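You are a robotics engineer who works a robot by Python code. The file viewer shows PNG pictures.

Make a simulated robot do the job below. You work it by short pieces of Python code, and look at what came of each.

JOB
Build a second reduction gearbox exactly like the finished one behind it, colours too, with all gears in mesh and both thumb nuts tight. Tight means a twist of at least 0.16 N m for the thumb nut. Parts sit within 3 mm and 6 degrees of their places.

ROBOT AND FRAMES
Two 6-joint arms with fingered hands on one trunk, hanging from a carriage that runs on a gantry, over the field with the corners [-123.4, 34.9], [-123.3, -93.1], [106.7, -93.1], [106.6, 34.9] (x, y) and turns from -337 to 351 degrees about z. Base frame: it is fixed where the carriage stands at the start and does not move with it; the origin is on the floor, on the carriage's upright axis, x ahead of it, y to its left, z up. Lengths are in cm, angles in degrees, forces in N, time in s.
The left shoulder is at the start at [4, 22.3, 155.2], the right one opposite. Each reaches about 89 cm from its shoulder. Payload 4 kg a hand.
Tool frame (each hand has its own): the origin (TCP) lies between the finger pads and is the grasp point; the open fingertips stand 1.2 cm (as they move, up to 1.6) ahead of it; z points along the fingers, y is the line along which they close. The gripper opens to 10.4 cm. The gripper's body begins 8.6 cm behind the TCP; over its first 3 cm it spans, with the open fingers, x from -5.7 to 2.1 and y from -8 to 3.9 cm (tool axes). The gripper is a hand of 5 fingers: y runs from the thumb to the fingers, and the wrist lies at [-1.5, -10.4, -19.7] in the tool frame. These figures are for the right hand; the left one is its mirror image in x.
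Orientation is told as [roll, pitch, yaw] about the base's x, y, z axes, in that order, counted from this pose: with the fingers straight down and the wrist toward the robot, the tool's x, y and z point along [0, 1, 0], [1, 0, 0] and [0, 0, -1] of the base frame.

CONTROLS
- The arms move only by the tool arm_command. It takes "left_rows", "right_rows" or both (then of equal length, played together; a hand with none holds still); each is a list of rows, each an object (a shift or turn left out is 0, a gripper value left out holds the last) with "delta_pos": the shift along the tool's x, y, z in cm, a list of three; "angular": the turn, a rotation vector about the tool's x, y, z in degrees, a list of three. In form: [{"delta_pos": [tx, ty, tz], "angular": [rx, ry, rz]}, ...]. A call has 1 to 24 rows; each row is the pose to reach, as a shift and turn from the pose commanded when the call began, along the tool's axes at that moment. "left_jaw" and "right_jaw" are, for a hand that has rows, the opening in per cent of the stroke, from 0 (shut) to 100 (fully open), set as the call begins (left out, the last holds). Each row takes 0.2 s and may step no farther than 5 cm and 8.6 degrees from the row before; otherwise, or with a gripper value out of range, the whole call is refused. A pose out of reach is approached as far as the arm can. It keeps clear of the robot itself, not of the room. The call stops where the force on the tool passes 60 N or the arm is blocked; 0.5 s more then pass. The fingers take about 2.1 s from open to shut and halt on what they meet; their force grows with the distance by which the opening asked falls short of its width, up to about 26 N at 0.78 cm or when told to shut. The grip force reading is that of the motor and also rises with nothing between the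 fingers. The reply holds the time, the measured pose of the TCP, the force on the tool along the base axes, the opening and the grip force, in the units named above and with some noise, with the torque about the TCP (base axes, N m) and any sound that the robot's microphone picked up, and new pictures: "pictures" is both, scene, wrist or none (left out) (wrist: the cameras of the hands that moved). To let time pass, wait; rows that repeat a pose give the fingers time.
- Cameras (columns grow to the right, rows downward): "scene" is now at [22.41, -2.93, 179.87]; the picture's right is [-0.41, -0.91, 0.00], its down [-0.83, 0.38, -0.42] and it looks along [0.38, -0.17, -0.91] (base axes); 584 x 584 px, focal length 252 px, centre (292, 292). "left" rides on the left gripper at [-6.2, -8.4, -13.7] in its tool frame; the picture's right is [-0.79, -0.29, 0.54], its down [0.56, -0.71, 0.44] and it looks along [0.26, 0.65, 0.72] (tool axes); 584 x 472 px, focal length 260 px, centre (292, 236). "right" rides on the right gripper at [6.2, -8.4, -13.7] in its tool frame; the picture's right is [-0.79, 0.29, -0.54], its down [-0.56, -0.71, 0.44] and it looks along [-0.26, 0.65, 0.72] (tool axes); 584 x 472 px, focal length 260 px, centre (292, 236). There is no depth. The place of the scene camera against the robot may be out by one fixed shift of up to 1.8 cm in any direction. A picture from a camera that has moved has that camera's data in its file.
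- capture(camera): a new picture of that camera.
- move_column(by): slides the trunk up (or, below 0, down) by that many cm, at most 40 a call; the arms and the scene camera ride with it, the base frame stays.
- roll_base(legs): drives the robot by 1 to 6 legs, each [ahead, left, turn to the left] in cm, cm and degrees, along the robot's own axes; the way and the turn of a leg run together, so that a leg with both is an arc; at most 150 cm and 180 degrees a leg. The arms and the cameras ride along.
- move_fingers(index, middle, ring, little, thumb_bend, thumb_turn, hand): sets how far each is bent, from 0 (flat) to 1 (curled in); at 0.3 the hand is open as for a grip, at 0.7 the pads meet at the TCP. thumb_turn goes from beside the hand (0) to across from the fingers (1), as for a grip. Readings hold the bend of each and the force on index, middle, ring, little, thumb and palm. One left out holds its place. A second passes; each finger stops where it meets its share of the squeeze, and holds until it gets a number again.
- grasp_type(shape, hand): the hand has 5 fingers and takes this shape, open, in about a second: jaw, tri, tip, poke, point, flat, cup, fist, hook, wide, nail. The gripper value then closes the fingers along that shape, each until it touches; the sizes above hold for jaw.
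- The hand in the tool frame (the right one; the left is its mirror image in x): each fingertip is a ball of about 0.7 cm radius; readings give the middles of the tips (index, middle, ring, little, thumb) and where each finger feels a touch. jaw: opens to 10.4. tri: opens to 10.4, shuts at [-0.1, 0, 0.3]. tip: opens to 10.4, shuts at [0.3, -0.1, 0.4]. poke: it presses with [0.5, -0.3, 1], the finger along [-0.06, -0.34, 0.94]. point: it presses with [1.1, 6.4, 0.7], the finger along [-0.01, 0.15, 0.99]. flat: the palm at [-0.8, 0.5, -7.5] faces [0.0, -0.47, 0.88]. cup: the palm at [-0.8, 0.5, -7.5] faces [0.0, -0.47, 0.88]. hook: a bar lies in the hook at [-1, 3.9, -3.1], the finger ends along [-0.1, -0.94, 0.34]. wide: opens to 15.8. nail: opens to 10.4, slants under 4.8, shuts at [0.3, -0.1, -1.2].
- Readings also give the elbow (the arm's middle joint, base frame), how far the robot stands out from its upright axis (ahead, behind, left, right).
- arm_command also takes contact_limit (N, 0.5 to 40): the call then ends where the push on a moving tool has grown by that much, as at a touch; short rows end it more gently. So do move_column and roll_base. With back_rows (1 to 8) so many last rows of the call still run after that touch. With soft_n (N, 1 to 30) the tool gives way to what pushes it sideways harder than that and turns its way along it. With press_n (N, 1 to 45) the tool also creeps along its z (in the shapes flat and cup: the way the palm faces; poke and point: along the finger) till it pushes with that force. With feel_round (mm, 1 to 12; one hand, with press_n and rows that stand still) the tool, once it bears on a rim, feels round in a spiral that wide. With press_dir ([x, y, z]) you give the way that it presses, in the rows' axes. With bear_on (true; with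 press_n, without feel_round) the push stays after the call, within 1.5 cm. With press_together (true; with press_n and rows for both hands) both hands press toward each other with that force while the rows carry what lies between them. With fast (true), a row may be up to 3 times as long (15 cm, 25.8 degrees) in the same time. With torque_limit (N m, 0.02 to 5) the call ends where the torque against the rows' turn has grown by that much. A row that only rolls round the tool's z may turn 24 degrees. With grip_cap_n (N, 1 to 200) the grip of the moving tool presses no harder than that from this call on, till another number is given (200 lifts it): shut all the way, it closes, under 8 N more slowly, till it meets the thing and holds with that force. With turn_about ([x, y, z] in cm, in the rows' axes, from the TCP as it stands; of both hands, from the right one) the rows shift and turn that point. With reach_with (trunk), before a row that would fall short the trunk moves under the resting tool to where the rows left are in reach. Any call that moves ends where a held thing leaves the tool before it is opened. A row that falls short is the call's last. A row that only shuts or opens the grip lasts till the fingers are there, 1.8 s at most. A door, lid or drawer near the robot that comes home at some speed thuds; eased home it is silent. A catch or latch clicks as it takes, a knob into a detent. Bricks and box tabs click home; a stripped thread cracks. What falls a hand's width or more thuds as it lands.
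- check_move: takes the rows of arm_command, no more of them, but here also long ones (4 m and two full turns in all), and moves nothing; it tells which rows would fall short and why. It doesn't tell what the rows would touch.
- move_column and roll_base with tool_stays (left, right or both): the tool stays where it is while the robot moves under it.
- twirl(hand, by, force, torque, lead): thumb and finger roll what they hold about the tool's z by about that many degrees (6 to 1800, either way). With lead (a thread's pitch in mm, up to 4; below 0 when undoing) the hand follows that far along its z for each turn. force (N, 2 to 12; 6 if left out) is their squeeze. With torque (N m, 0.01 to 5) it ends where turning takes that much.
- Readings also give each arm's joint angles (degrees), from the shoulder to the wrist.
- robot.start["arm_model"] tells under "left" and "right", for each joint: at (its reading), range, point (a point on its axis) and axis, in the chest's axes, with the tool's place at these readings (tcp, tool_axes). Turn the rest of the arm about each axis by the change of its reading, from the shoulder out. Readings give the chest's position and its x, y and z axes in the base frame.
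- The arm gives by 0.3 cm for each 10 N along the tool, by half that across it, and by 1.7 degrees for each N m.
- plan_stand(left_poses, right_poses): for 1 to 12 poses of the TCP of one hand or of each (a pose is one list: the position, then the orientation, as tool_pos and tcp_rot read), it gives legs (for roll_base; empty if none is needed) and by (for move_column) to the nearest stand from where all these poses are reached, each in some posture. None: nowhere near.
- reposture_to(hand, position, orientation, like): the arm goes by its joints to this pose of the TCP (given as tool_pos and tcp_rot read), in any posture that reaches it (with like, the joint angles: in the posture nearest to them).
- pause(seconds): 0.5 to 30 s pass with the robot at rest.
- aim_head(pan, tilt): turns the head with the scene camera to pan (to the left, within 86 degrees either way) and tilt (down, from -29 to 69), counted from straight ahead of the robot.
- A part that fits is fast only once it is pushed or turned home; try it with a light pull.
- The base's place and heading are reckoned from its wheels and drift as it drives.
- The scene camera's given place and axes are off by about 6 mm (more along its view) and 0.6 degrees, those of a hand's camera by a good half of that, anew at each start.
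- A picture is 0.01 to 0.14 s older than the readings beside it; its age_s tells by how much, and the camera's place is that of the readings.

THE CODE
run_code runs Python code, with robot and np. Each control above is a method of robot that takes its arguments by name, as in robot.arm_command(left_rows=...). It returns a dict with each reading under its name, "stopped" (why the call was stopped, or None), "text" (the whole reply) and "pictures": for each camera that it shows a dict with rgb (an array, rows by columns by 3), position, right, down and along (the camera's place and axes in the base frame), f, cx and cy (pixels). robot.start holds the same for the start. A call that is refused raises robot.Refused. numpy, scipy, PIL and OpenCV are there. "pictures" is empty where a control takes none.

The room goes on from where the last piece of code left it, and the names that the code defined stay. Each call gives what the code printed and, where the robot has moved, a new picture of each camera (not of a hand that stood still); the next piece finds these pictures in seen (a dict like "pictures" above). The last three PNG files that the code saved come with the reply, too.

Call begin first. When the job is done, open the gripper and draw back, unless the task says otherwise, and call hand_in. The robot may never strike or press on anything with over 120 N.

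Request:
begin()

```text
The code runs in /workdir/runs/start0.
time: 0.0
left_tool_pos: [60.83, 13.26, 98.1]
left_tcp_rot: [0.1, -0.1, -0.1]
left_force: [-0.8, 0.0, 0.1]
left_ft_torque: [-0.05, 0.0, 0.02]
left_width: 10.35
left_grasp_force: 0.0
left_shape: jaw
left_bend: [0.3, 0.3, 0.3, 0.3, 0.3, 0.98]
left_finger forces: [0.1, 0.0, 0.0, 0.0, 0.0, 0.0]
left_fingertips: [[-1.09, 5.81, 0.26], [1.04, 5.96, 0.42], [3.12, 5.95, 0.0], [5.49, 5.48, -1.74], [0.0, -5.92, 0.13]]
left_joint angles: [23.5, -14.6, 0.0, 54.5, -21.2, -42.5, 12.5]
left_elbow: [20.26, 13.59, 125.77]
right_tool_pos: [49.78, -37.34, 110.55]
right_tcp_rot: [0.0, -0.1, 0.0]
right_force: [-0.8, 0.2, 1.0]
right_ft_torque: [-0.01, 0.02, -0.01]
right_width: 10.34
right_grasp_force: 0.1
right_shape: jaw
right_bend: [0.3, 0.3, 0.3, 0.3, 0.3, 0.98]
right_finger forces: [0.0, 0.1, 0.0, 0.1, 0.0, 0.0]
right_fingertips: [[1.15, 5.84, 0.32], [-0.94, 5.96, 0.43], [-3.16, 5.89, -0.03], [-5.49, 5.53, -1.79], [-0.03, -5.86, 0.2]]
right_joint angles: [2.8, 21.0, 0.0, 106.0, 18.2, -70.9, 6.0]
right_elbow: [8.6, -34.82, 123.05]
trunk travel left (down, up): [-72.5, 7.5]
robot x, y, heading: [-0.08, -0.13, 0.3]
stands out: [68.5, 9.4, 29.1, 43.6]
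chest position: [0.03, 0.04, 155.23]
chest axes: [[1.0, 0.0, 0.0], [0.0, 1.0, 0.0], [0.0, 0.0, 1.0]]
head pan, tilt: [-24.5, 65.2]
at 0 s; pictures: scene, right, left
```

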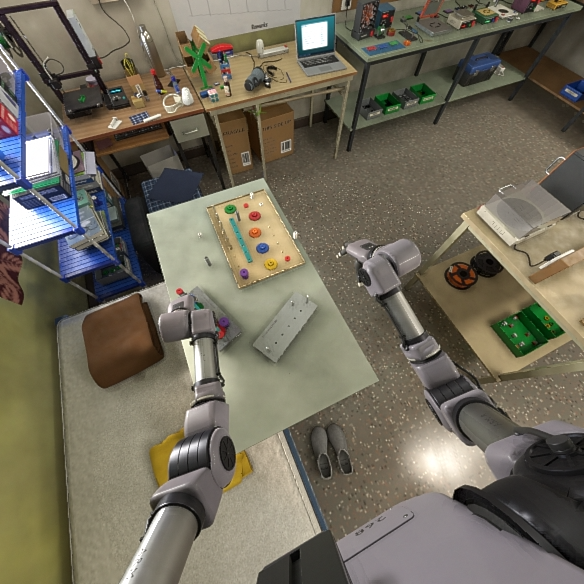

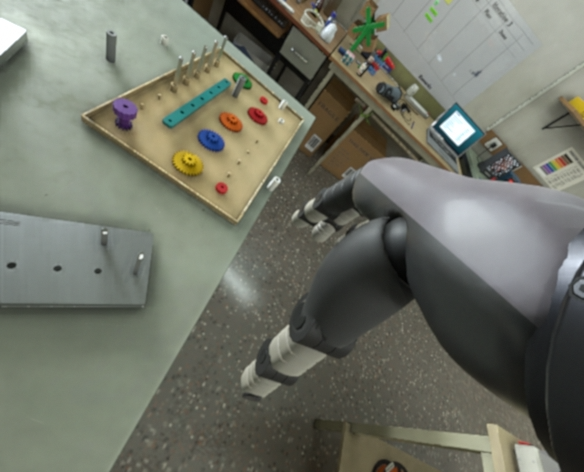

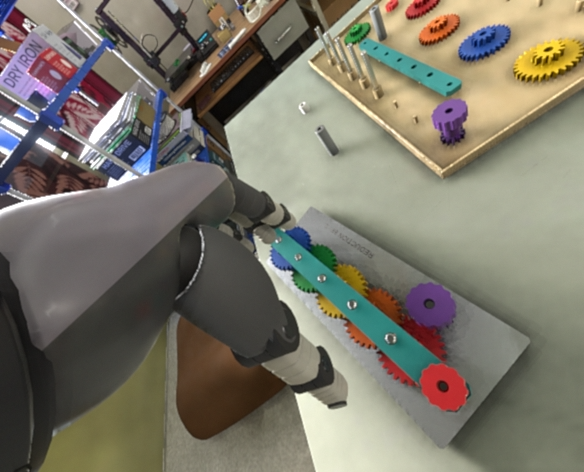

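```python
import numpy as np, cv2, os
from PIL import Image
s=robot.start
print(s.keys())
for k,p in s['pictures'].items():
    print(k,{a:(b if a!='rgb' else b.shape) for a,b in p.items()})
print(s['arm_model'])
def save(img,name,crop=None,z=1):
    if crop: img=img[crop[1]:crop[3],crop[0]:crop[2]]
    im=cv2.resize(img,None,fx=z,fy=z,interpolation=cv2.INTER_CUBIC)
    Image.fromarray(im).save(name)
save(s['pictures']['scene']['rgb'],'a.png',(140,170,390,420),4)
save(s['pictures']['left']['rgb'],'b.png',(240,0,584,472),2.5)
save(s['pictures']['right']['rgb'],'c.png',(0,0,340,340),3)
```

```text
dict_keys(['stopped', 'text', 'time', 'left_tool_pos', 'left_tcp_rot', 'left_force', 'left_ft_torque', 'left_width', 'left_grasp_force', 'left_shape', 'left_bend', 'left_finger forces', 'left_fingertips', 'left_joint angles', 'left_elbow', 'right_tool_pos', 'right_tcp_rot', 'right_force', 'right_ft_torque', 'right_width', 'right_grasp_force', 'right_shape', 'right_bend', 'right_finger forces', 'right_fingertips', 'right_joint angles', 'right_elbow', 'trunk travel left (down, up)', 'robot x, y, heading', 'stands out', 'chest position', 'chest axes', 'head pan, tilt', 'pictures', 'arm_model'])
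scene {'position': array([ 22.41,  -2.93, 179.87]), 'right': array([-0.4148, -0.9099,  0.    ]), 'down': array([-0.826 ,  0.3765, -0.4195]), 'along': array([ 0.3817, -0.174 , -0.9078]), 'f': 251.8, 'cx': 292.0, 'cy': 292.0, 'age_s': 0.029, 'rgb': (584, 584, 3)}
right {'position': array([ 41.47, -31.1 , 124.27]), 'right': array([ 0.2894, -0.7886,  0.5426]), 'down': array([-0.7055, -0.5588, -0.4359]), 'along': array([ 0.647 , -0.2567, -0.718 ]), 'f': 260.5, 'cx': 292.0, 'cy': 236.0, 'age_s': 0.051, 'rgb': (472, 584, 3)}
left {'position': array([ 52.29,   7.01, 111.79]), 'right': array([-0.2875, -0.7897, -0.542 ]), 'down': array([-0.7061,  0.5571, -0.4372]), 'along': array([ 0.6472,  0.2569, -0.7177]), 'f': 260.5, 'cx': 292.0, 'cy': 236.0, 'age_s': 0.036, 'rgb': (472, 584, 3)}
{'left': {'at': [23.48, -14.57, 0.0, 54.47, -21.21, -42.51, 12.48], 'range': [[-66.0, 170.0], [-23.0, 147.0], [0.0, 0.0], [2.0, 144.0], [-164.0, 164.0], [-115.0, 115.0], [-172.0, 172.0]], 'point': [[4.0, 15.24, 0.0], [4.0, 22.3, 0.0], [7.98, 19.7, -9.16], [20.05, 13.64, -29.34], [28.97, 11.58, -34.12], [50.44, 14.62, -37.34], [53.75, 14.62, -41.73]], 'axis': [[0.0, -1.0, 0.0], [0.9172, 0.0, 0.3984], [0.0, 0.0, 0.0], [-0.1002, -0.9679, 0.2307], [-0.9705, 0.1462, 0.1917], [-0.1728, -0.9763, -0.1301], [-0.6018, 0.0001, 0.7986]], 'slides': [False, False, False, False, False, False, False], 'tcp': [60.88, 13.12, -57.06], 'tool_axes': [[0.0001, 1.0, 0.0], [1.0, -0.0001, 0.0], [0.0, 0.0, -1.0]]}, 'right': {'at': [2.82, 20.99, 0.0, 106.02, 18.25, -70.93, 5.98], 'range': [[-66.0, 170.0], [-23.0, 147.0], [0.0, 0.0], [2.0, 144.0], [-164.0, 164.0], [-115.0, 115.0], [-172.0, 172.0]], 'point': [[4.0, -15.23, 0.0], [4.0, -22.3, 0.0], [4.47, -26.0, -9.63], [8.6, -34.62, -31.94], [18.93, -34.69, -31.6], [39.35, -38.84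, -24.81], [42.66, -38.84, -29.2]], 'axis': [[0.0, -1.0, 0.0], [-0.9988, 0.0, -0.0491], [0.0, 0.0, 0.0], [-0.0176, -0.9337, 0.3577], [0.9474, 0.0988, 0.3045], [0.0834, -0.9945, 0.0633], [0.6017, -0.0004, -0.7987]], 'slides': [False, False, False, False, False, False, False], 'tcp': [49.79, -37.35, -44.54], 'tool_axes': [[-0.0002, 1.0, -0.0006], [1.0, 0.0002, -0.0001], [-0.0001, -0.0006, -1.0]]}}
at 0 s; pictures: a.png, b.png, c.png
```

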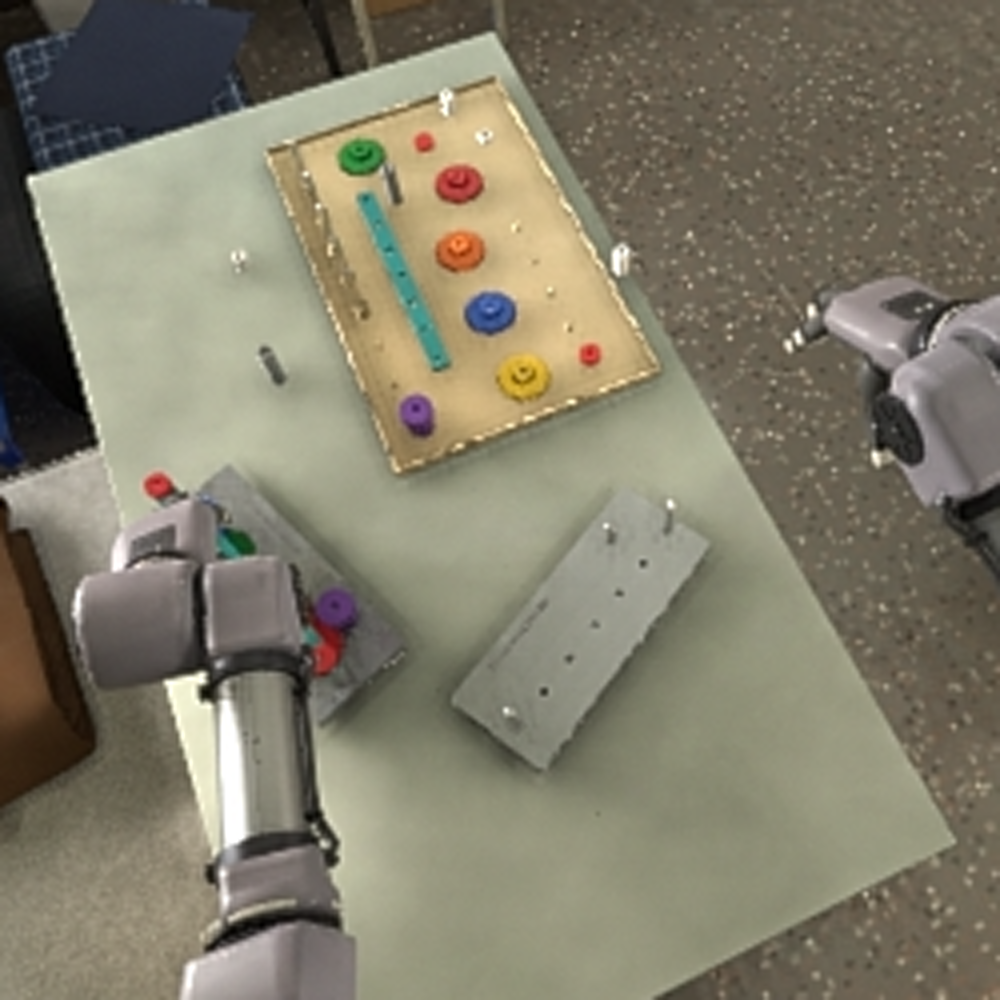

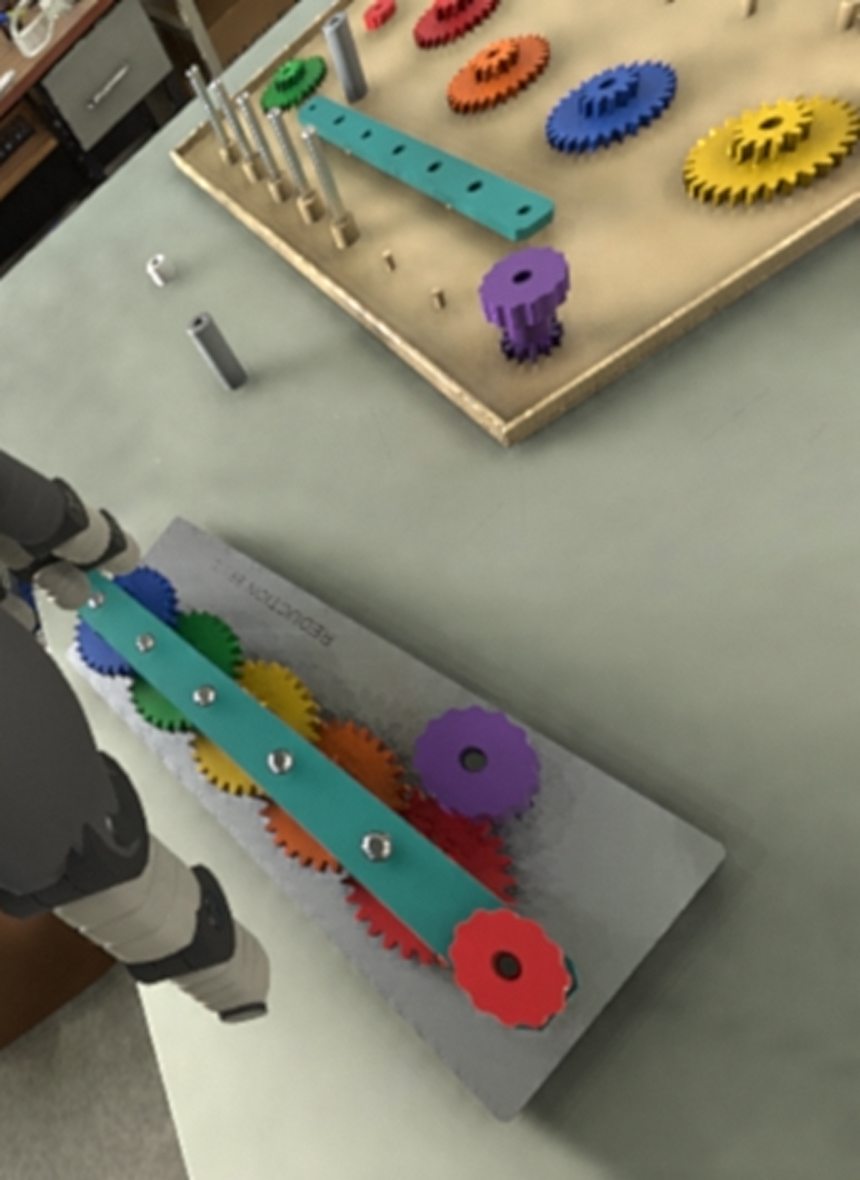

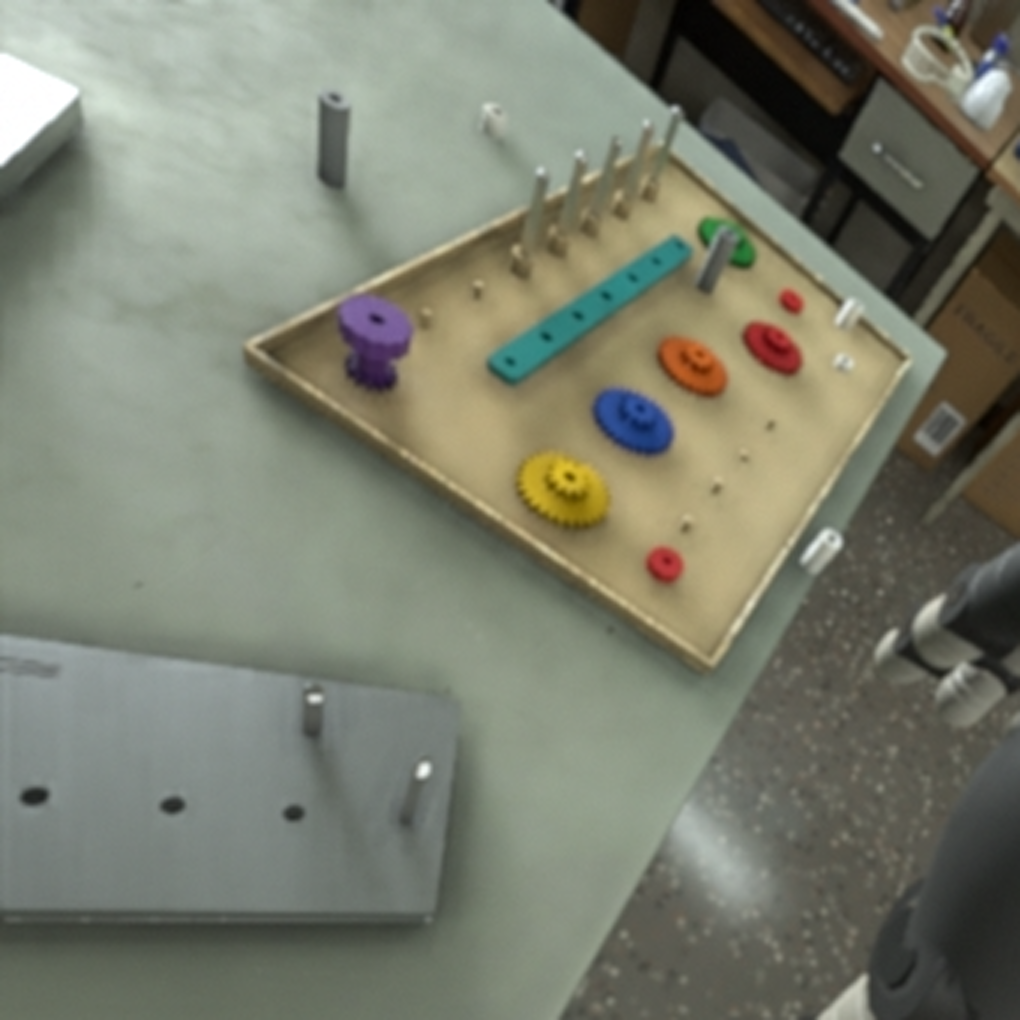

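```python
from scipy.spatial.transform import Rotation as Rot
np.set_printoptions(precision=2,suppress=True,linewidth=150)
R0=np.array([[0,1,0],[1,0,0],[0,0,-1.]]).T
def RPY(r,p,y): return Rot.from_euler('xyz',[r,p,y],degrees=True).as_matrix()@R0
def toRPY(R): return Rot.from_matrix(R@R0.T).as_euler('xyz',degrees=True)
def ray(p,u,v):
    d=p['along']+p['right']*(u-p['cx'])/p['f']+p['down']*(v-p['cy'])/p['f']
    return np.array(p['position'],float),d/np.linalg.norm(d)
def proj(p,X):
    X=np.asarray(X,float)-p['position']
    z=X@p['along']
    return np.stack([p['cx']+p['f']*(X@p['right'])/z,p['cy']+p['f']*(X@p['down'])/z],-1)
def onz(p,u,v,z):
    o,d=ray(p,u,v); return o+d*(z-o[2])/d[2]
def tri(obs):
    A=np.zeros((3,3));b=np.zeros(3)
    for p,u,v in obs:
        o,d=ray(p,u,v);M=np.eye(3)-np.outer(d,d);A+=M;b+=M@o
    X=np.linalg.solve(A,b)
    return X,[np.round(proj(p,X)-[u,v],1).tolist() for p,u,v in obs]
P=s['pictures']
S=lambda x,y:(P['scene'],140+x/4,170+y/4)
L=lambda x,y:(P['left'],240+x/2.5,y/2.5)
Rr=lambda x,y:(P['right'],x/3,y/3)
print('tray corner',tri([S(398,470),L(508,428),Rr(248,345)]))
print('post base',tri([S(280,380),L(235,382),Rr(332,182)]))
print('post top',tri([S(266,350),L(200,322),Rr(335,97)]))
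print('knob top',tri([S(415,408),L(522,276),Rr(376,319)]))
print('yellow top',tri([S(524,374),L(771,123),Rr(570,477)]))
print('ref knob top',tri([S(336,606),L(473,761)]))
print('hole',tri([S(643,563),Rr(293,813)]))
print('hole',tri([S(595,624),Rr(35,796)]))
print('shaft top', tri([L(310,132),Rr(542,172)]))
print('shaft top', tri([L(193,70),Rr(676,110)]))
print(s['text'])
```

```text
tray corner (array([73.75, -3.  , 82.8 ]), [[2.9, 0.5], [-9.7, -0.5], [-2.4, -1.3]])
post base (array([91.9 ,  5.58, 80.3 ]), [[2.2, -0.1], [-5.0, 1.6], [-0.3, -0.2]])
post top (array([91.8 ,  5.41, 86.33]), [[2.2, 0.3], [-5.8, 1.3], [0.5, 0.3]])
knob top (array([77.95, -7.17, 86.35]), [[3.0, 0.6], [-9.9, 1.3], [-1.7, -2.0]])
yellow top (array([ 78.57, -19.64,  84.16]), [[2.7, 0.1], [-9.2, 1.6], [-2.8, -1.9]])
ref knob top (array([55.76,  6.84, 99.39]), [[-0.0, 0.1], [0.2, -1.0]])
hole (array([ 54.19, -21.64,  81.  ]), [[0.5, 0.8], [1.8, -2.5]])
hole (array([ 49.98, -14.33,  81.77]), [[0.6, 0.9], [2.5, -3.4]])
shaft top (array([94.16, -6.83, 89.98]), [[-0.8, -1.1], [-0.3, 1.0]])
shaft top (array([114.14,  -6.77,  89.93]), [[-0.5, -0.7], [-0.2, 0.7]])
time: 0.0
left_tool_pos: [60.83, 13.26, 98.1]
left_tcp_rot: [0.1, -0.1, -0.1]
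left_force: [-0.8, 0.0, 0.1]
left_ft_torque: [-0.05, 0.0, 0.02]
left_width: 10.35
left_grasp_force: 0.0
left_shape: jaw
left_bend: [0.3, 0.3, 0.3, 0.3, 0.3, 0.98]
left_finger forces: [0.1, 0.0, 0.0, 0.0, 0.0, 0.0]
left_fingertips: [[-1.09, 5.81, 0.26], [1.04, 5.96, 0.42], [3.12, 5.95, 0.0], [5.49, 5.48, -1.74], [0.0, -5.92, 0.13]]
left_joint angles: [23.5, -14.6, 0.0, 54.5, -21.2, -42.5, 12.5]
left_elbow: [20.26, 13.59, 125.77]
right_tool_pos: [49.78, -37.34, 110.55]
right_tcp_rot: [0.0, -0.1, 0.0]
right_force: [-0.8, 0.2, 1.0]
right_ft_torque: [-0.01, 0.02, -0.01]
right_width: 10.34
right_grasp_force: 0.1
right_shape: jaw
right_bend: [0.3, 0.3, 0.3, 0.3, 0.3, 0.98]
right_finger forces: [0.0, 0.1, 0.0, 0.1, 0.0, 0.0]
right_fingertips: [[1.15, 5.84, 0.32], [-0.94, 5.96, 0.43], [-3.16, 5.89, -0.03], [-5.49, 5.53, -1.79], [-0.03, -5.86, 0.2]]
right_joint angles: [2.8, 21.0, 0.0, 106.0, 18.2, -70.9, 6.0]
right_elbow: [8.6, -34.82, 123.05]
trunk travel left (down, up): [-72.5, 7.5]
robot x, y, heading: [-0.08, -0.13, 0.3]
stands out: [68.5, 9.4, 29.1, 43.6]
chest position: [0.03, 0.04, 155.23]
chest axes: [[1.0, 0.0, 0.0], [0.0, 1.0, 0.0], [0.0, 0.0, 1.0]]
head pan, tilt: [-24.5, 65.2]
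at 0 s; pictures: none, as the robot has not moved
```

```python
import time, pickle
ST=dict(s)
LOG=[]
def upd(r):
    for k,v in r.items():
        if k not in('pictures',): ST[k]=v
    return r
def pose(h): return np.array(ST[h+'_tool_pos'],float),RPY(*ST[h+'_tcp_rot'])
def brief(h,r=None):
    r=r or ST
    print(h,'t',r.get('time'),'pos',r[h+'_tool_pos'],'rot',r[h+'_tcp_rot'],'F',r[h+'_force'],'T',r[h+'_ft_torque'],'w',r[h+'_width'],'g',r[h+'_grasp_force'],'ff',r[h+'_finger forces'],'stop',r.get('stopped'))
def mkrows(p0,R0_,p1,R1,step=4.0,astep=7.5,nmin=1):
    d=R0_.T@(np.asarray(p1,float)-p0); rv=Rot.from_matrix(R0_.T@R1).as_rotvec(degrees=True)
    n=max(nmin,int(np.ceil(np.linalg.norm(d)/step)),int(np.ceil(np.linalg.norm(rv)/astep)))
    return [{'delta_pos':(d*(i+1)/n).tolist(),'angular':(rv*(i+1)/n).tolist()} for i in range(n)]
def cmd(h,rows,jaw=None,**kw):
    a={h+'_rows':rows}
    if jaw is not None: a[h+'_jaw']=float(jaw)
    a.update(kw)
    return upd(robot.arm_command(**a))
def check(h,p,R=None):
    p0,Ra=pose(h); R=Ra if R is None else R
    rows=mkrows(p0,Ra,p,R,1000,1000)
    r=robot.check_move(**{h+'_rows':rows}); return r['text']
def goto(h,p=None,R=None,step=4.0,astep=7.5,jaw=None,nmin=1,**kw):
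    p0,Ra=pose(h); p=p0 if p is None else np.asarray(p,float); R=Ra if R is None else R
    for it in range(6):
        p0,Ra=pose(h)
        rows=mkrows(p0,Ra,p,R,step,astep,nmin)
        r=cmd(h,rows[:24],jaw=jaw,**kw)
        if r['stopped']: print('STOPPED',r['stopped']);break
        if len(rows)<=24: break
    p0,Ra=pose(h)
    e=np.linalg.norm(p0-p); ea=np.degrees(Rot.from_matrix(Ra.T@R).magnitude())
    if (e>0.5 or ea>2) and not r['stopped']: print('goto error',round(e,2),round(ea,1),r['text'][:300])
    return r
r=robot.capture(camera='left'); print(r.keys()); print(r['text'])
print(check('left',[55,13,110]))
r=goto('left',[55,13,110],RPY(0,0,0)); print(r['text'])
```

```text
dict_keys(['stopped', 'text', 'taken', 'pictures'])
taken
left hand would fall short: row 1 (row 1: the arm would meet the robot's body; short by 13.3 cm and 0.0 degrees; no clear posture reaches the last pose from here; it does with the tool turned by [15.0, 0.0, 0.0] degrees about the base axes; with reach_with the robot looks for a place from which the rows are in reach)
left fingertips at the last pose, as now bent (base frame): [[60.9, 11.8, 109.7], [61.0, 13.9, 109.6], [61.0, 16.0, 110.0], [60.6, 18.4, 111.8], [49.2, 12.9, 109.8]]
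goto error 13.26 0.2 time: 0.3
left_tool_pos: [60.84, 13.26, 98.1]
left_tcp_rot: [0.1, -0.1, -0.1]
left_force: [-0.1, 0.8, -0.3]
left_ft_torque: [-0.01, 0.02, 0.05]
left_width: 10.35
left_grasp_force: 0.1
left_shape: jaw
left_bend: [0.3, 0.3, 0.3, 0.3, 0.3, 0.98]
left_finger forces: [0.0, 0.0, 0.0, 0.1, 0.0, 0.0]
left_f
time: 0.3
left_tool_pos: [60.84, 13.26, 98.1]
left_tcp_rot: [0.1, -0.1, -0.1]
left_force: [-0.1, 0.8, -0.3]
left_ft_torque: [-0.01, 0.02, 0.05]
left_width: 10.35
left_grasp_force: 0.1
left_shape: jaw
left_bend: [0.3, 0.3, 0.3, 0.3, 0.3, 0.98]
left_finger forces: [0.0, 0.0, 0.0, 0.1, 0.0, 0.0]
left_fingertips: [[-1.09, 5.81, 0.26], [1.04, 5.96, 0.42], [3.12, 5.95, 0.0], [5.49, 5.48, -1.74], [0.0, -5.92, 0.13]]
left_joint angles: [23.5, -14.6, 0.0, 54.5, -21.2, -42.5, 12.5]
left_elbow: [20.26, 13.59, 125.77]
left hand out of reach, approached as far as the arm can: row 1 (row 1: the arm would meet the robot's body; short by 3.3 cm and 0.0 degrees)
right_tool_pos: [49.78, -37.34, 110.54]
right_tcp_rot: [0.0, -0.1, 0.0]
right_force: [-1.1, 1.1, -0.8]
right_ft_torque: [-0.03, -0.01, -0.01]
right_width: 10.34
right_grasp_force: 0.1
right_shape: jaw
right_bend: [0.3, 0.3, 0.3, 0.3, 0.3, 0.98]
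right_finger forces: [0.0, 0.0, 0.0, 0.0, 0.0, 0.1]
right_fingertips: [[1.15, 5.84, 0.32], [-0.94, 5.96, 0.43], [-3.16, 5.89, -0.03], [-5.49, 5.53, -1.79], [-0.03, -5.86, 0.2]]
right_joint angles: [2.8, 21.0, 0.0, 106.0, 18.2, -70.9, 6.0]
right_elbow: [8.6, -34.82, 123.05]
left joints allow a turn about the tool's z of: [70.0, 0.0]
trunk travel left (down, up): [-72.5, 7.5]
robot x, y, heading: [-0.08, -0.13, 0.3]
stands out: [68.5, 9.4, 29.1, 43.6]
chest position: [0.03, 0.04, 155.23]
chest axes: [[1.0, 0.0, 0.0], [0.0, 1.0, 0.0], [0.0, 0.0, 1.0]]
head pan, tilt: [-24.5, 65.2]
at 0 s; pictures: scene
```

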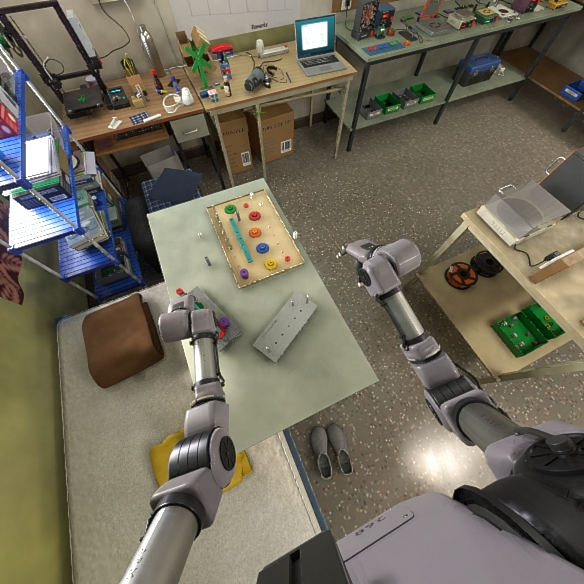

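```python
AM=s['arm_model']
JI=[0,1,3,4,5,6]
def fk(h,q,full=False):
    m=AM[h]; T=np.eye(4); pts=[]
    for i in range(7):
        pt=np.array(m['point'][i]); pts.append(T[:3,:3]@pt+T[:3,3])
        if i==2: continue
        ax=np.array(m['axis'][i]); ax=ax/np.linalg.norm(ax)
        Rr_=Rot.from_rotvec(ax*np.radians(q[i]-m['at'][i])).as_matrix()
        A=np.eye(4);A[:3,:3]=Rr_;A[:3,3]=pt-Rr_@pt; T=T@A
    p=T[:3,:3]@np.array(m['tcp'])+T[:3,3]; R=T[:3,:3]@np.array(m['tool_axes']).T
    return (p,R,np.array(pts)) if full else (p,R)
from scipy.optimize import least_squares
def ik(h,p,R,q0=None,stand=None):
    # stand: x,y,heading,chest z
    if stand is None: stand=curstand()
    Rz=Rot.from_euler('z',stand[2],degrees=True).as_matrix()
    pc=Rz.T@(np.asarray(p,float)-[stand[0],stand[1],stand[3]]); Rc=Rz.T@R
    rg=np.array(AM[h]['range'])[JI]
    q0=np.array(ST[h+'_joint angles'] if q0 is None else q0,float)
    def f(x):
        q=np.zeros(7);q[JI]=x; a,b=fk(h,q)
        return np.r_[a-pc,Rot.from_matrix(b@Rc.T).as_rotvec()*30]
    r=least_squares(f,np.clip(q0[JI],rg[:,0]+.1,rg[:,1]-.1),bounds=(rg[:,0],rg[:,1]),max_nfev=40)
    q=np.zeros(7);q[JI]=r.x
    return q,np.linalg.norm(r.fun),fk(h,q,True)[2][3]
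def curstand():
    c=ST['chest position'];a=ST['chest axes'][0]
    return [c[0],c[1],np.degrees(np.arctan2(a[1],a[0])),c[2]]
print(ik('left',[55,13,110],RPY(0,0,0)))
print(ik('left',[55,13,110],RPY(0,0,-30)))
print(ik('left',[60,20,110],RPY(0,0,-30)))
for st in ([62,-68,90,135],[55,-65,80,135],[50,-62,65,135],[45,-55,55,135]):
    print(st)
    for p in ([45,-8,84],[57,-26,84],[78,-20,83],[78,-7,86],[92,6,84],[104,6,82],[114,-7,88],[115,-28,83],[92,-35,83]):
        out=[]
        for yaw in (0,30,60,90,120,150):
            q,e,el=ik('right',p,RPY(0,0,yaw),AM['right']['at'],st)
            out.append('%d:%s'%(yaw,('ok e%.0f q2=%.0f q4=%.0f'%(el[1],q[1],q[3]) if e<0.1 else '--')))
        print(p,out)
```

```text
(array([ 12.71, -22.66,   0.  ,  91.57, -22.39, -67.16,  -0.66]), np.float64(3.173195483965758e-08), array([ 13.95,   9.04, -30.31]))
(array([ 15.87, -14.36,   0.  ,  93.87,   3.87, -77.42, -29.83]), np.float64(3.118488682172567e-14), array([ 16.03,  13.76, -31.24]))
(array([ 23.94,  -2.49,   0.  ,  83.79,  15.59, -75.25, -29.23]), np.float64(4.041407125606882e-14), array([ 20.72,  20.8 , -30.19]))
[62, -68, 90, 135]
[45, -8, 84] ['0:--', '30:--', '60:--', '90:--', '120:--', '150:--']
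[57, -26, 84] ['0:--', '30:--', '60:--', '90:--', '120:--', '150:--']
[78, -20, 83] ['0:--', '30:--', '60:--', '90:ok e-11 q2=-19 q4=97', '120:ok e-16 q2=-10 q4=99', '150:ok e-20 q2=-3 q4=94']
[78, -7, 86] ['0:ok e-11 q2=-19 q4=18', '30:ok e-11 q2=-20 q4=48', '60:ok e-11 q2=-18 q4=64', '90:ok e-14 q2=-14 q4=74', '120:ok e-18 q2=-7 q4=74', '150:ok e-21 q2=-2 q4=64']
[92, 6, 84] ['0:--', '30:--', '60:--', '90:--', '120:--', '150:--']
[104, 6, 82] ['0:--', '30:--', '60:--', '90:--', '120:--', '150:--']
[114, -7, 88] ['0:ok e-30 q2=13 q4=24', '30:ok e-32 q2=17 q4=50', '60:ok e-35 q2=22 q4=60', '90:ok e-38 q2=28 q4=57', '120:ok e-39 q2=30 q4=22', '150:--']
[115, -28, 83] ['0:ok e-35 q2=22 q4=85', '30:ok e-39 q2=29 q4=94', '60:ok e-44 q2=39 q4=96', '90:ok e-48 q2=48 q4=95', '120:ok e-50 q2=53 q4=86', '150:ok e-48 q2=49 q4=70']
[92, -35, 83] ['0:ok e-14 q2=-14 q4=101', '30:ok e-15 q2=-13 q4=110', '60:ok e-19 q2=-5 q4=117', '90:ok e-27 q2=8 q4=121', '120:ok e-36 q2=23 q4=121', '150:ok e-40 q2=31 q4=117']
[55, -65, 80, 135]
[45, -8, 84] ['0:--', '30:--', '60:--', '90:--', '120:--', '150:--']
[57, -26, 84] ['0:--', '30:--', '60:--', '90:--', '120:--', '150:--']
[78, -20, 83] ['0:--', '30:--', '60:--', '90:ok e-12 q2=-18 q4=97', '120:ok e-17 q2=-9 q4=98', '150:ok e-20 q2=-4 q4=90']
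[78, -7, 86] ['0:ok e-9 q2=-22 q4=24', '30:ok e-9 q2=-22 q4=50', '60:ok e-10 q2=-21 q4=65', '90:ok e-13 q2=-16 q4=73', '120:ok e-17 q2=-9 q4=71', '150:ok e-19 q2=-5 q4=57']
[92, 6, 84] ['0:--', '30:--', '60:--', '90:--', '120:--', '150:--']
[104, 6, 82] ['0:--', '30:--', '60:--', '90:--', '120:--', '150:--']
[114, -7, 88] ['0:--', '30:ok e-29 q2=12 q4=27', '60:ok e-32 q2=17 q4=39', '90:--', '120:--', '150:--']
[115, -28, 83] ['0:ok e-34 q2=20 q4=74', '30:ok e-37 q2=26 q4=83', '60:ok e-42 q2=34 q4=86', '90:ok e-45 q2=41 q4=82', '120:ok e-46 q2=42 q4=67', '150:ok e-43 q2=37 q4=38']
[92, -35, 83] ['0:ok e-16 q2=-11 q4=100', '30:ok e-18 q2=-8 q4=109', '60:ok e-23 q2=2 q4=115', '90:ok e-31 q2=15 q4=118', '120:ok e-38 q2=28 q4=116', '150:ok e-40 q2=31 q4=109']
[50, -62, 65, 135]
[45, -8, 84] ['0:--', '30:--', '60:--', '90:--', '120:--', '150:--']
[57, -26, 84] ['0:--', '30:--', '60:--', '90:--', '120:--', '150:--']
[78, -20, 83] ['0:--', '30:--', '60:--', '90:--', '120:ok e-13 q2=-16 q4=88', '150:ok e-15 q2=-12 q4=78']
[78, -7, 86] ['0:--', '30:--', '60:--', '90:--', '120:ok e-12 q2=-17 q4=57', '150:ok e-14 q2=-13 q4=28']
[92, 6, 84] ['0:--', '30:--', '60:--', '90:--', '120:--', '150:--']
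[104, 6, 82] ['0:--', '30:--', '60:--', '90:--', '120:--', '150:--']
[114, -7, 88] ['0:--', '30:--', '60:--', '90:--', '120:--', '150:--']
[115, -28, 83] ['0:ok e-27 q2=9 q4=54', '30:ok e-30 q2=14 q4=66', '60:ok e-34 q2=20 q4=69', '90:ok e-37 q2=25 q4=59', '120:--', '150:--']
[92, -35, 83] ['0:ok e-13 q2=-16 q4=93', '30:ok e-15 q2=-12 q4=103', '60:ok e-21 q2=-3 q4=109', '90:ok e-28 q2=9 q4=110', '120:ok e-32 q2=17 q4=105', '150:ok e-32 q2=17 q4=95']
[45, -55, 55, 135]
[45, -8, 84] ['0:--', '30:--', '60:--', '90:--', '120:--', '150:--']
[57, -26, 84] ['0:--', '30:--', '60:--', '90:--', '120:--', '150:--']
[78, -20, 83] ['0:--', '30:--', '60:--', '90:--', '120:ok e-13 q2=-16 q4=90', '150:ok e-14 q2=-13 q4=79']
[78, -7, 86] ['0:--', '30:--', '60:--', '90:--', '120:ok e-10 q2=-20 q4=62', '150:ok e-12 q2=-17 q4=38']
[92, 6, 84] ['0:--', '30:--', '60:--', '90:--', '120:--', '150:--']
[104, 6, 82] ['0:--', '30:--', '60:--', '90:--', '120:--', '150:--']
[114, -7, 88] ['0:--', '30:--', '60:--', '90:--', '120:--', '150:--']
[115, -28, 83] ['0:ok e-26 q2=7 q4=46', '30:ok e-29 q2=11 q4=57', '60:ok e-33 q2=17 q4=57', '90:ok e-35 q2=21 q4=37', '120:--', '150:--']
[92, -35, 83] ['0:ok e-14 q2=-14 q4=95', '30:ok e-17 q2=-8 q4=104', '60:ok e-23 q2=2 q4=109', '90:ok e-30 q2=13 q4=107', '120:ok e-33 q2=17 q4=100', '150:ok e-31 q2=15 q4=89']
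at 0 s; pictures: none, as the robot has not moved
```

```python
def cap(c):
    return robot.capture(camera=c)['pictures'][c]
def hold(h,n=1,jaw=None,**kw):
    return cmd(h,[{'delta_pos':[0,0,0],'angular':[0,0,0]}]*n,jaw=jaw,**kw)
ims=[]
for sh,jw in (('tip',25),('tip',6),('tri',50),('tri',10),('nail',15),('fist',None)):
    if ST['right_shape']!=sh: upd(robot.grasp_type(shape=sh,hand='right'))
    if jw is not None: r=hold('right',1,jaw=jw)
    print(sh,jw,ST['time'],ST['right_width'],ST['right_fingertips'],ST['right_bend'])
    ims.append(cap('right')['rgb'])
save(np.vstack([np.hstack(ims[:3]),np.hstack(ims[3:])]),'a.png')
```

```text
tip 25 3.4 2.52 [[0.54, 1.07, 0.26], [-0.97, -0.37, -4.83], [-2.64, -0.7, -5.71], [-4.2, -1.0, -6.27], [0.08, -1.43, 0.09]] [0.7, 0.94, 0.96, 0.97, 0.61, 1.0]
tip 6 4.8 0.74 [[0.69, 0.25, 0.14], [-1.04, -0.4, -5.09], [-2.57, -0.53, -6.0], [-4.16, -0.84, -6.46], [-0.08, -0.59, 0.05]] [0.72, 0.96, 0.98, 0.99, 0.67, 1.0]
tri 50 7.7 5.12 [[0.85, 3.29, 0.38], [-1.01, 3.32, 0.45], [-2.57, -0.68, -5.52], [-4.18, -0.9, -6.23], [-0.01, -3.34, 0.3]] [0.5, 0.5, 0.95, 0.96, 0.5, 1.0]
tri 10 9.2 1.17 [[0.72, 1.24, 0.28], [-1.07, 1.15, 0.26], [-2.6, -0.78, -5.62], [-4.24, -1.0, -6.15], [-0.03, -1.07, 0.22]] [0.67, 0.67, 0.95, 0.96, 0.65, 1.0]
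nail 15 12.8 1.48 [[0.69, 1.35, -1.23], [-0.95, -0.41, -4.84], [-2.61, -0.74, -5.56], [-4.33, -0.89, -6.2], [0.16, -1.49, -1.22]] [0.73, 0.93, 0.96, 0.96, 0.5, 1.0]
fist None 14.3 0.0 [[0.69, -0.61, -5.55], [-0.98, -0.8, -5.28], [-2.64, -1.01, -5.82], [-4.22, -1.09, -6.09], [2.22, 2.18, -2.07]] [0.98, 0.97, 0.97, 0.95, 0.95, 0.81]
at 14 s; pictures: scene, right, a.png
```

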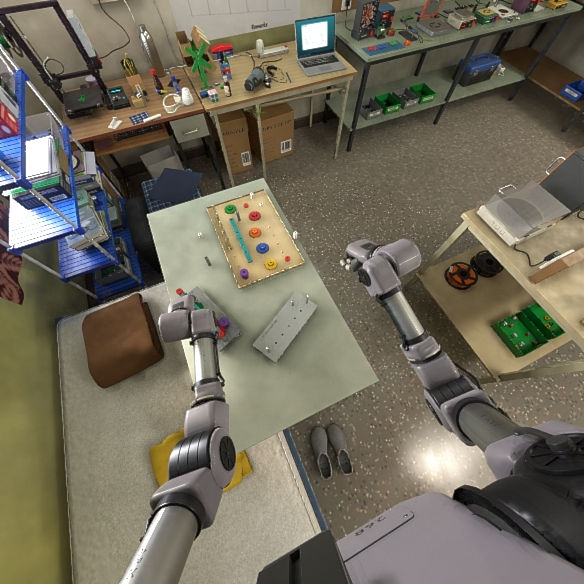

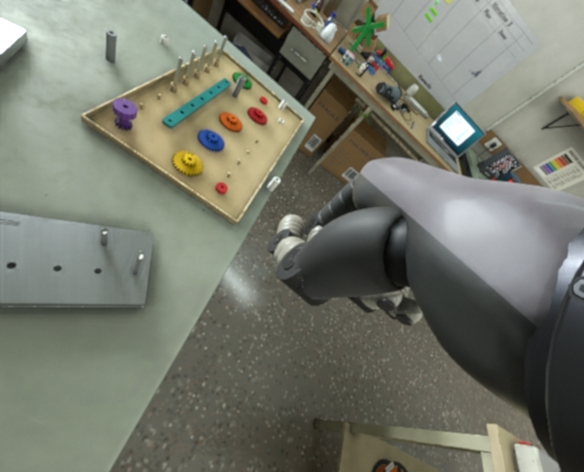

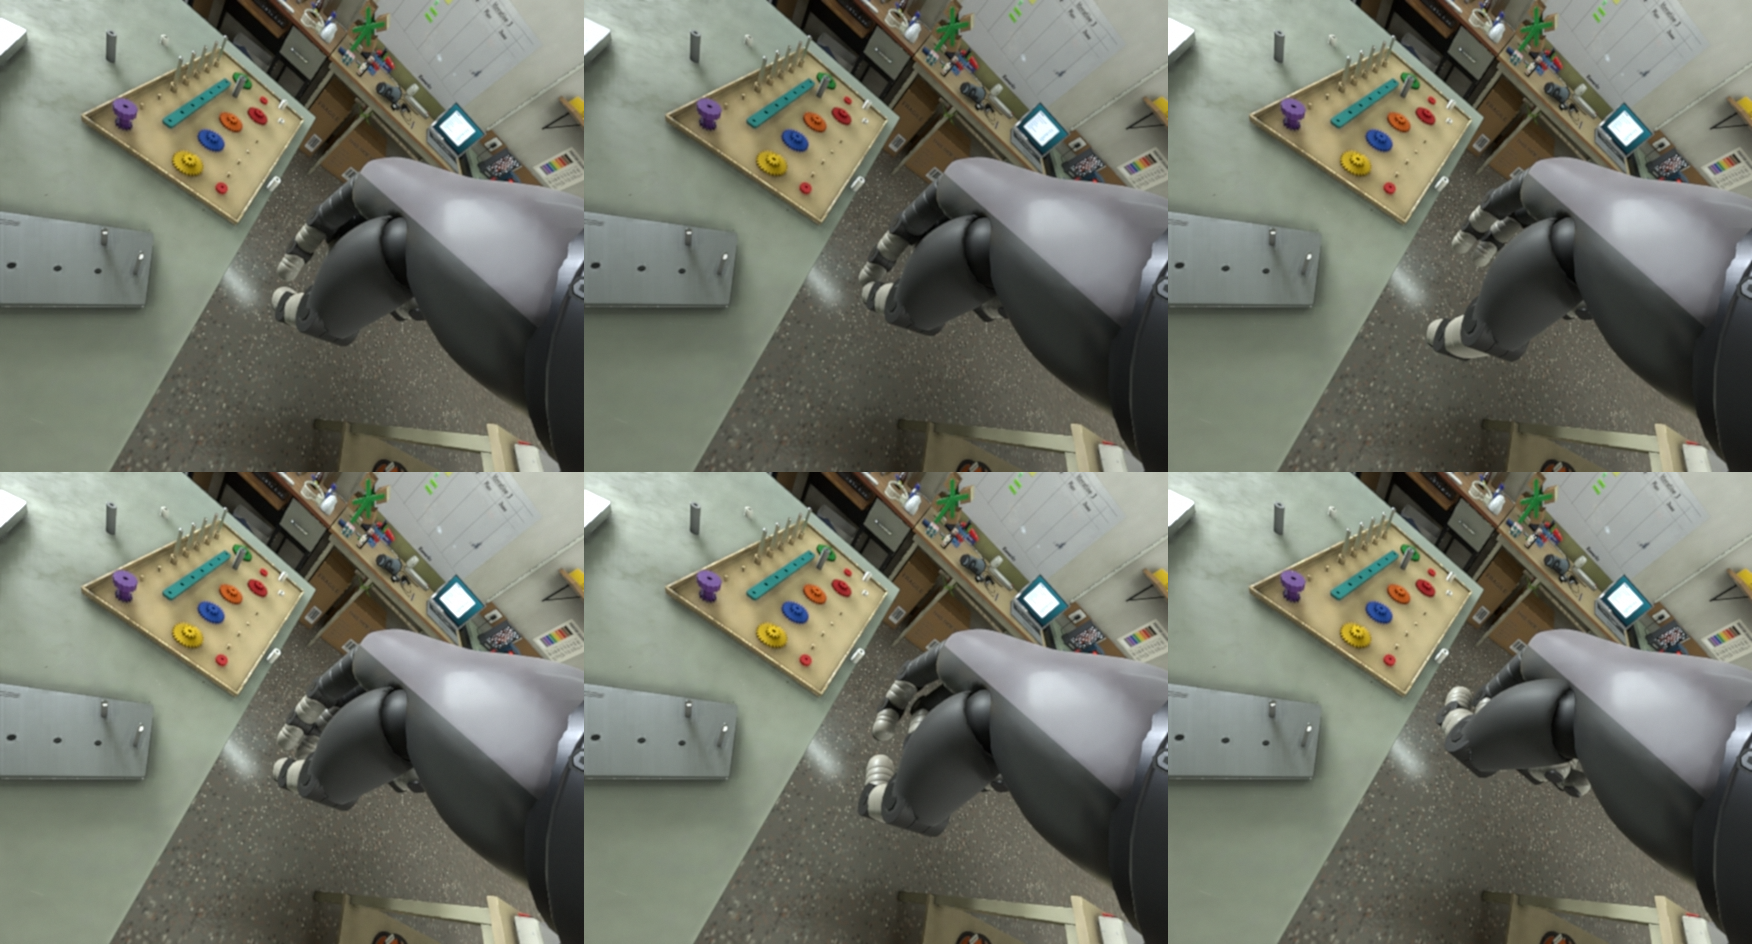

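```python
CAMN={'right':(np.array([6.2,-8.4,-13.7]),np.array([[-0.79,0.29,-0.54],[-0.56,-0.71,0.44],[-0.26,0.65,0.72]])),
      'left':(np.array([-6.2,-8.4,-13.7]),np.array([[-0.79,-0.29,0.54],[0.56,-0.71,0.44],[0.26,0.65,0.72]]))}
def TR(yaw,tilt=0,side=0):
    # tilt>0: fingers swing forward (toward tool +y); side: turn about tool y
    return RPY(0,0,yaw)@Rot.from_euler('x',-tilt,degrees=True).as_matrix()@Rot.from_euler('y',side,degrees=True).as_matrix()
def lookpose(h,X,d,R,uv=None):
    c,A=CAMN[h]
    if uv is None: uv=(190,190) if h=='right' else (394,190)
    v=A[2]+A[0]*(uv[0]-292)/260.5+A[1]*(uv[1]-236)/260.5; v/=np.linalg.norm(v)
    return np.asarray(X,float)-R@(c+v*d),R
upd(robot.grasp_type(shape='tip',hand='right')); upd(robot.grasp_type(shape='tip',hand='left'))
upd(robot.arm_command(left_rows=[{}],right_rows=[{}],left_jaw=20,right_jaw=20))
print(check('left',[58,24,114],RPY(0,0,-30)))
r=goto('left',[58,24,114],RPY(0,0,-30)); brief('left')
r=upd(robot.move_column(by=-10)); print(r['stopped'],ST['chest position']); brief('left');brief('right')
for yaw in (0,30,60,90):
    p,R=lookpose('right',[50,-14,82],32,TR(yaw)); print(yaw,p,ik('right',p,R))
```

```text
every row is in reach
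left fingertips at the last pose, as now bent (base frame): [[59.2, 22.5, 113.6], [58.2, 25.0, 118.7], [58.8, 26.5, 119.6], [59.3, 28.1, 120.2], [56.4, 24.9, 113.7]]
left t 20.3 pos [58.02, 23.85, 113.95] rot [-0.1, 0.0, -30.0] F [-0.6, 0.4, 0.4] T [-0.03, 0.04, 0.01] w 2.2 g 0.0 ff [0.1, 0.1, 0.0, 0.1, 0.0, 0.0] stop None
None [-0.08, 0.04, 145.18]
left t 22.1 pos [58.13, 23.8, 104.08] rot [-0.1, 0.0, -29.9] F [0.0, 0.2, 0.2] T [0.0, 0.04, 0.01] w 2.2 g 0.2 ff [0.1, 0.0, 0.0, 0.1, 0.0, 0.0] stop None
right t 22.1 pos [49.81, -37.43, 100.74] rot [0.0, -0.1, 0.0] F [0.4, -0.3, 0.1] T [-0.01, -0.01, -0.01] w 2.17 g 0.1 ff [0.0, 0.0, 0.0, 0.1, 0.0, 0.0] stop None
0 [ 38.98 -24.55  93.36] (array([-15.28,  -5.81,   0.  , 114.5 ,  -4.02, -62.12,  -2.72]), np.float64(5.6025275138420496e-14), array([ -2.11, -18.81, -33.82]))
30 [ 45.73 -28.65  93.36] (array([ -1.8 ,  13.36,   0.  , 103.63,  30.6 , -68.43, -28.39]), np.float64(1.3667025961336525e-12), array([  5.97, -30.25, -33.56]))
60 [ 53.62 -28.82  93.36] (array([ 20.9 ,  14.43,   0.  ,  76.62,  46.59, -80.93, -63.69]), np.float64(2.0194286127498475e-14), array([ 18.71, -30.87, -30.05]))
90 [ 60.55 -25.02  93.36] (array([  55.89,    7.17,    0.  ,   18.06,   41.17,  -80.46, -105.34]), np.float64(1.0463946682129535), array([ 33.96, -26.59, -16.64]))
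at 22 s; pictures: scene, right, left
```

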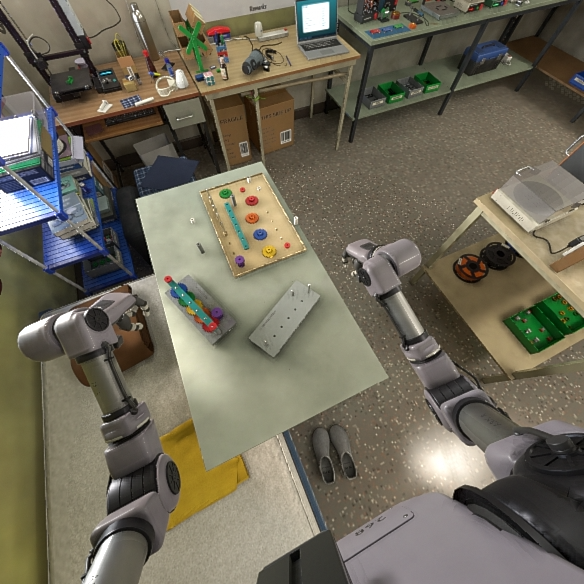

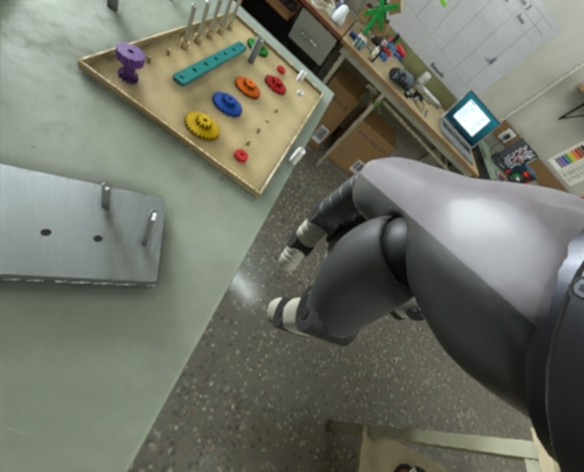

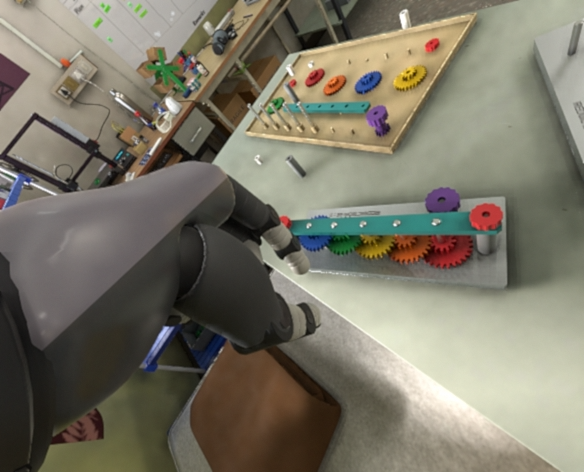

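```python
V=[]
def snap(h,tag=''):
    p=dict(cap(h)); p['cam']=h; p['tag']=tag; p['t']=ST['time']
    if h!='scene': p['tp'],p['tR']=pose(h)
    p['tips']={k:np.array(ST[k+'_fingertips']) for k in('left','right')}
    p['poses']={k:pose(k) for k in('left','right')}
    p['stand']=curstand(); V.append(p); p['id']=len(V)-1; return p
def grid(ims,name,cols=3,z=1):
    ims=[i['rgb'] if isinstance(i,dict) else i for i in ims]
    H=max(i.shape[0] for i in ims);W=max(i.shape[1] for i in ims)
    rows=(len(ims)+cols-1)//cols; G=np.zeros((rows*H,min(cols,len(ims))*W,3),np.uint8)
    for k,i in enumerate(ims): G[k//cols*H:k//cols*H+i.shape[0],k%cols*W:k%cols*W+i.shape[1]]=i
    save(G,name,None,z)
def safe(h,p,R):
    t=check(h,p,R); return t.startswith('every row'),t
views=[]
for (yaw,tilt,side,d,uv) in [(0,0,0,32,(170,190)),(20,0,0,31,(170,170)),(45,0,0,31,(170,190)),(65,0,0,33,(170,190)),(45,-20,0,30,(150,200)),(30,10,0,33,(260,100)),(10,0,-15,30,(150,300)),(20,-15,15,30,(160,140))]:
    p,R=lookpose('right',[50,-14,82],d,TR(yaw,tilt,side),uv)
    if p[2]<92: p[2]=92
    ok,t=safe('right',p,R); print(yaw,tilt,side,p,ok,'' if ok else t[:150])
    if ok:
        goto('right',p,R); views.append(snap('right','plate'))
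print([v['id'] for v in views]); grid(views,'a.png')
```

```text
0 0 0 [ 40.12 -26.17  93.88] True 
20 0 0 [ 44.55 -29.91  92.  ] True 
45 0 0 [ 51.89 -29.05  93.08] True 
65 0 0 [ 56.78 -28.69  94.68] True 
45 -20 0 [ 57.02 -24.91  94.93] True 
30 10 0 [ 37.43 -32.75  92.  ] True 
10 0 -15 [ 50.74 -16.8   98.46] False right hand would fall short: row 1 (row 1: the arm would meet the robot's body; short by 6.7 cm and 9.0 degrees; no clear posture reaches the last pos
20 -15 15 [ 46.41 -32.77  92.  ] True 
[0, 1, 2, 3, 4, 5, 6]
at 31 s; pictures: scene, right, a.png
```

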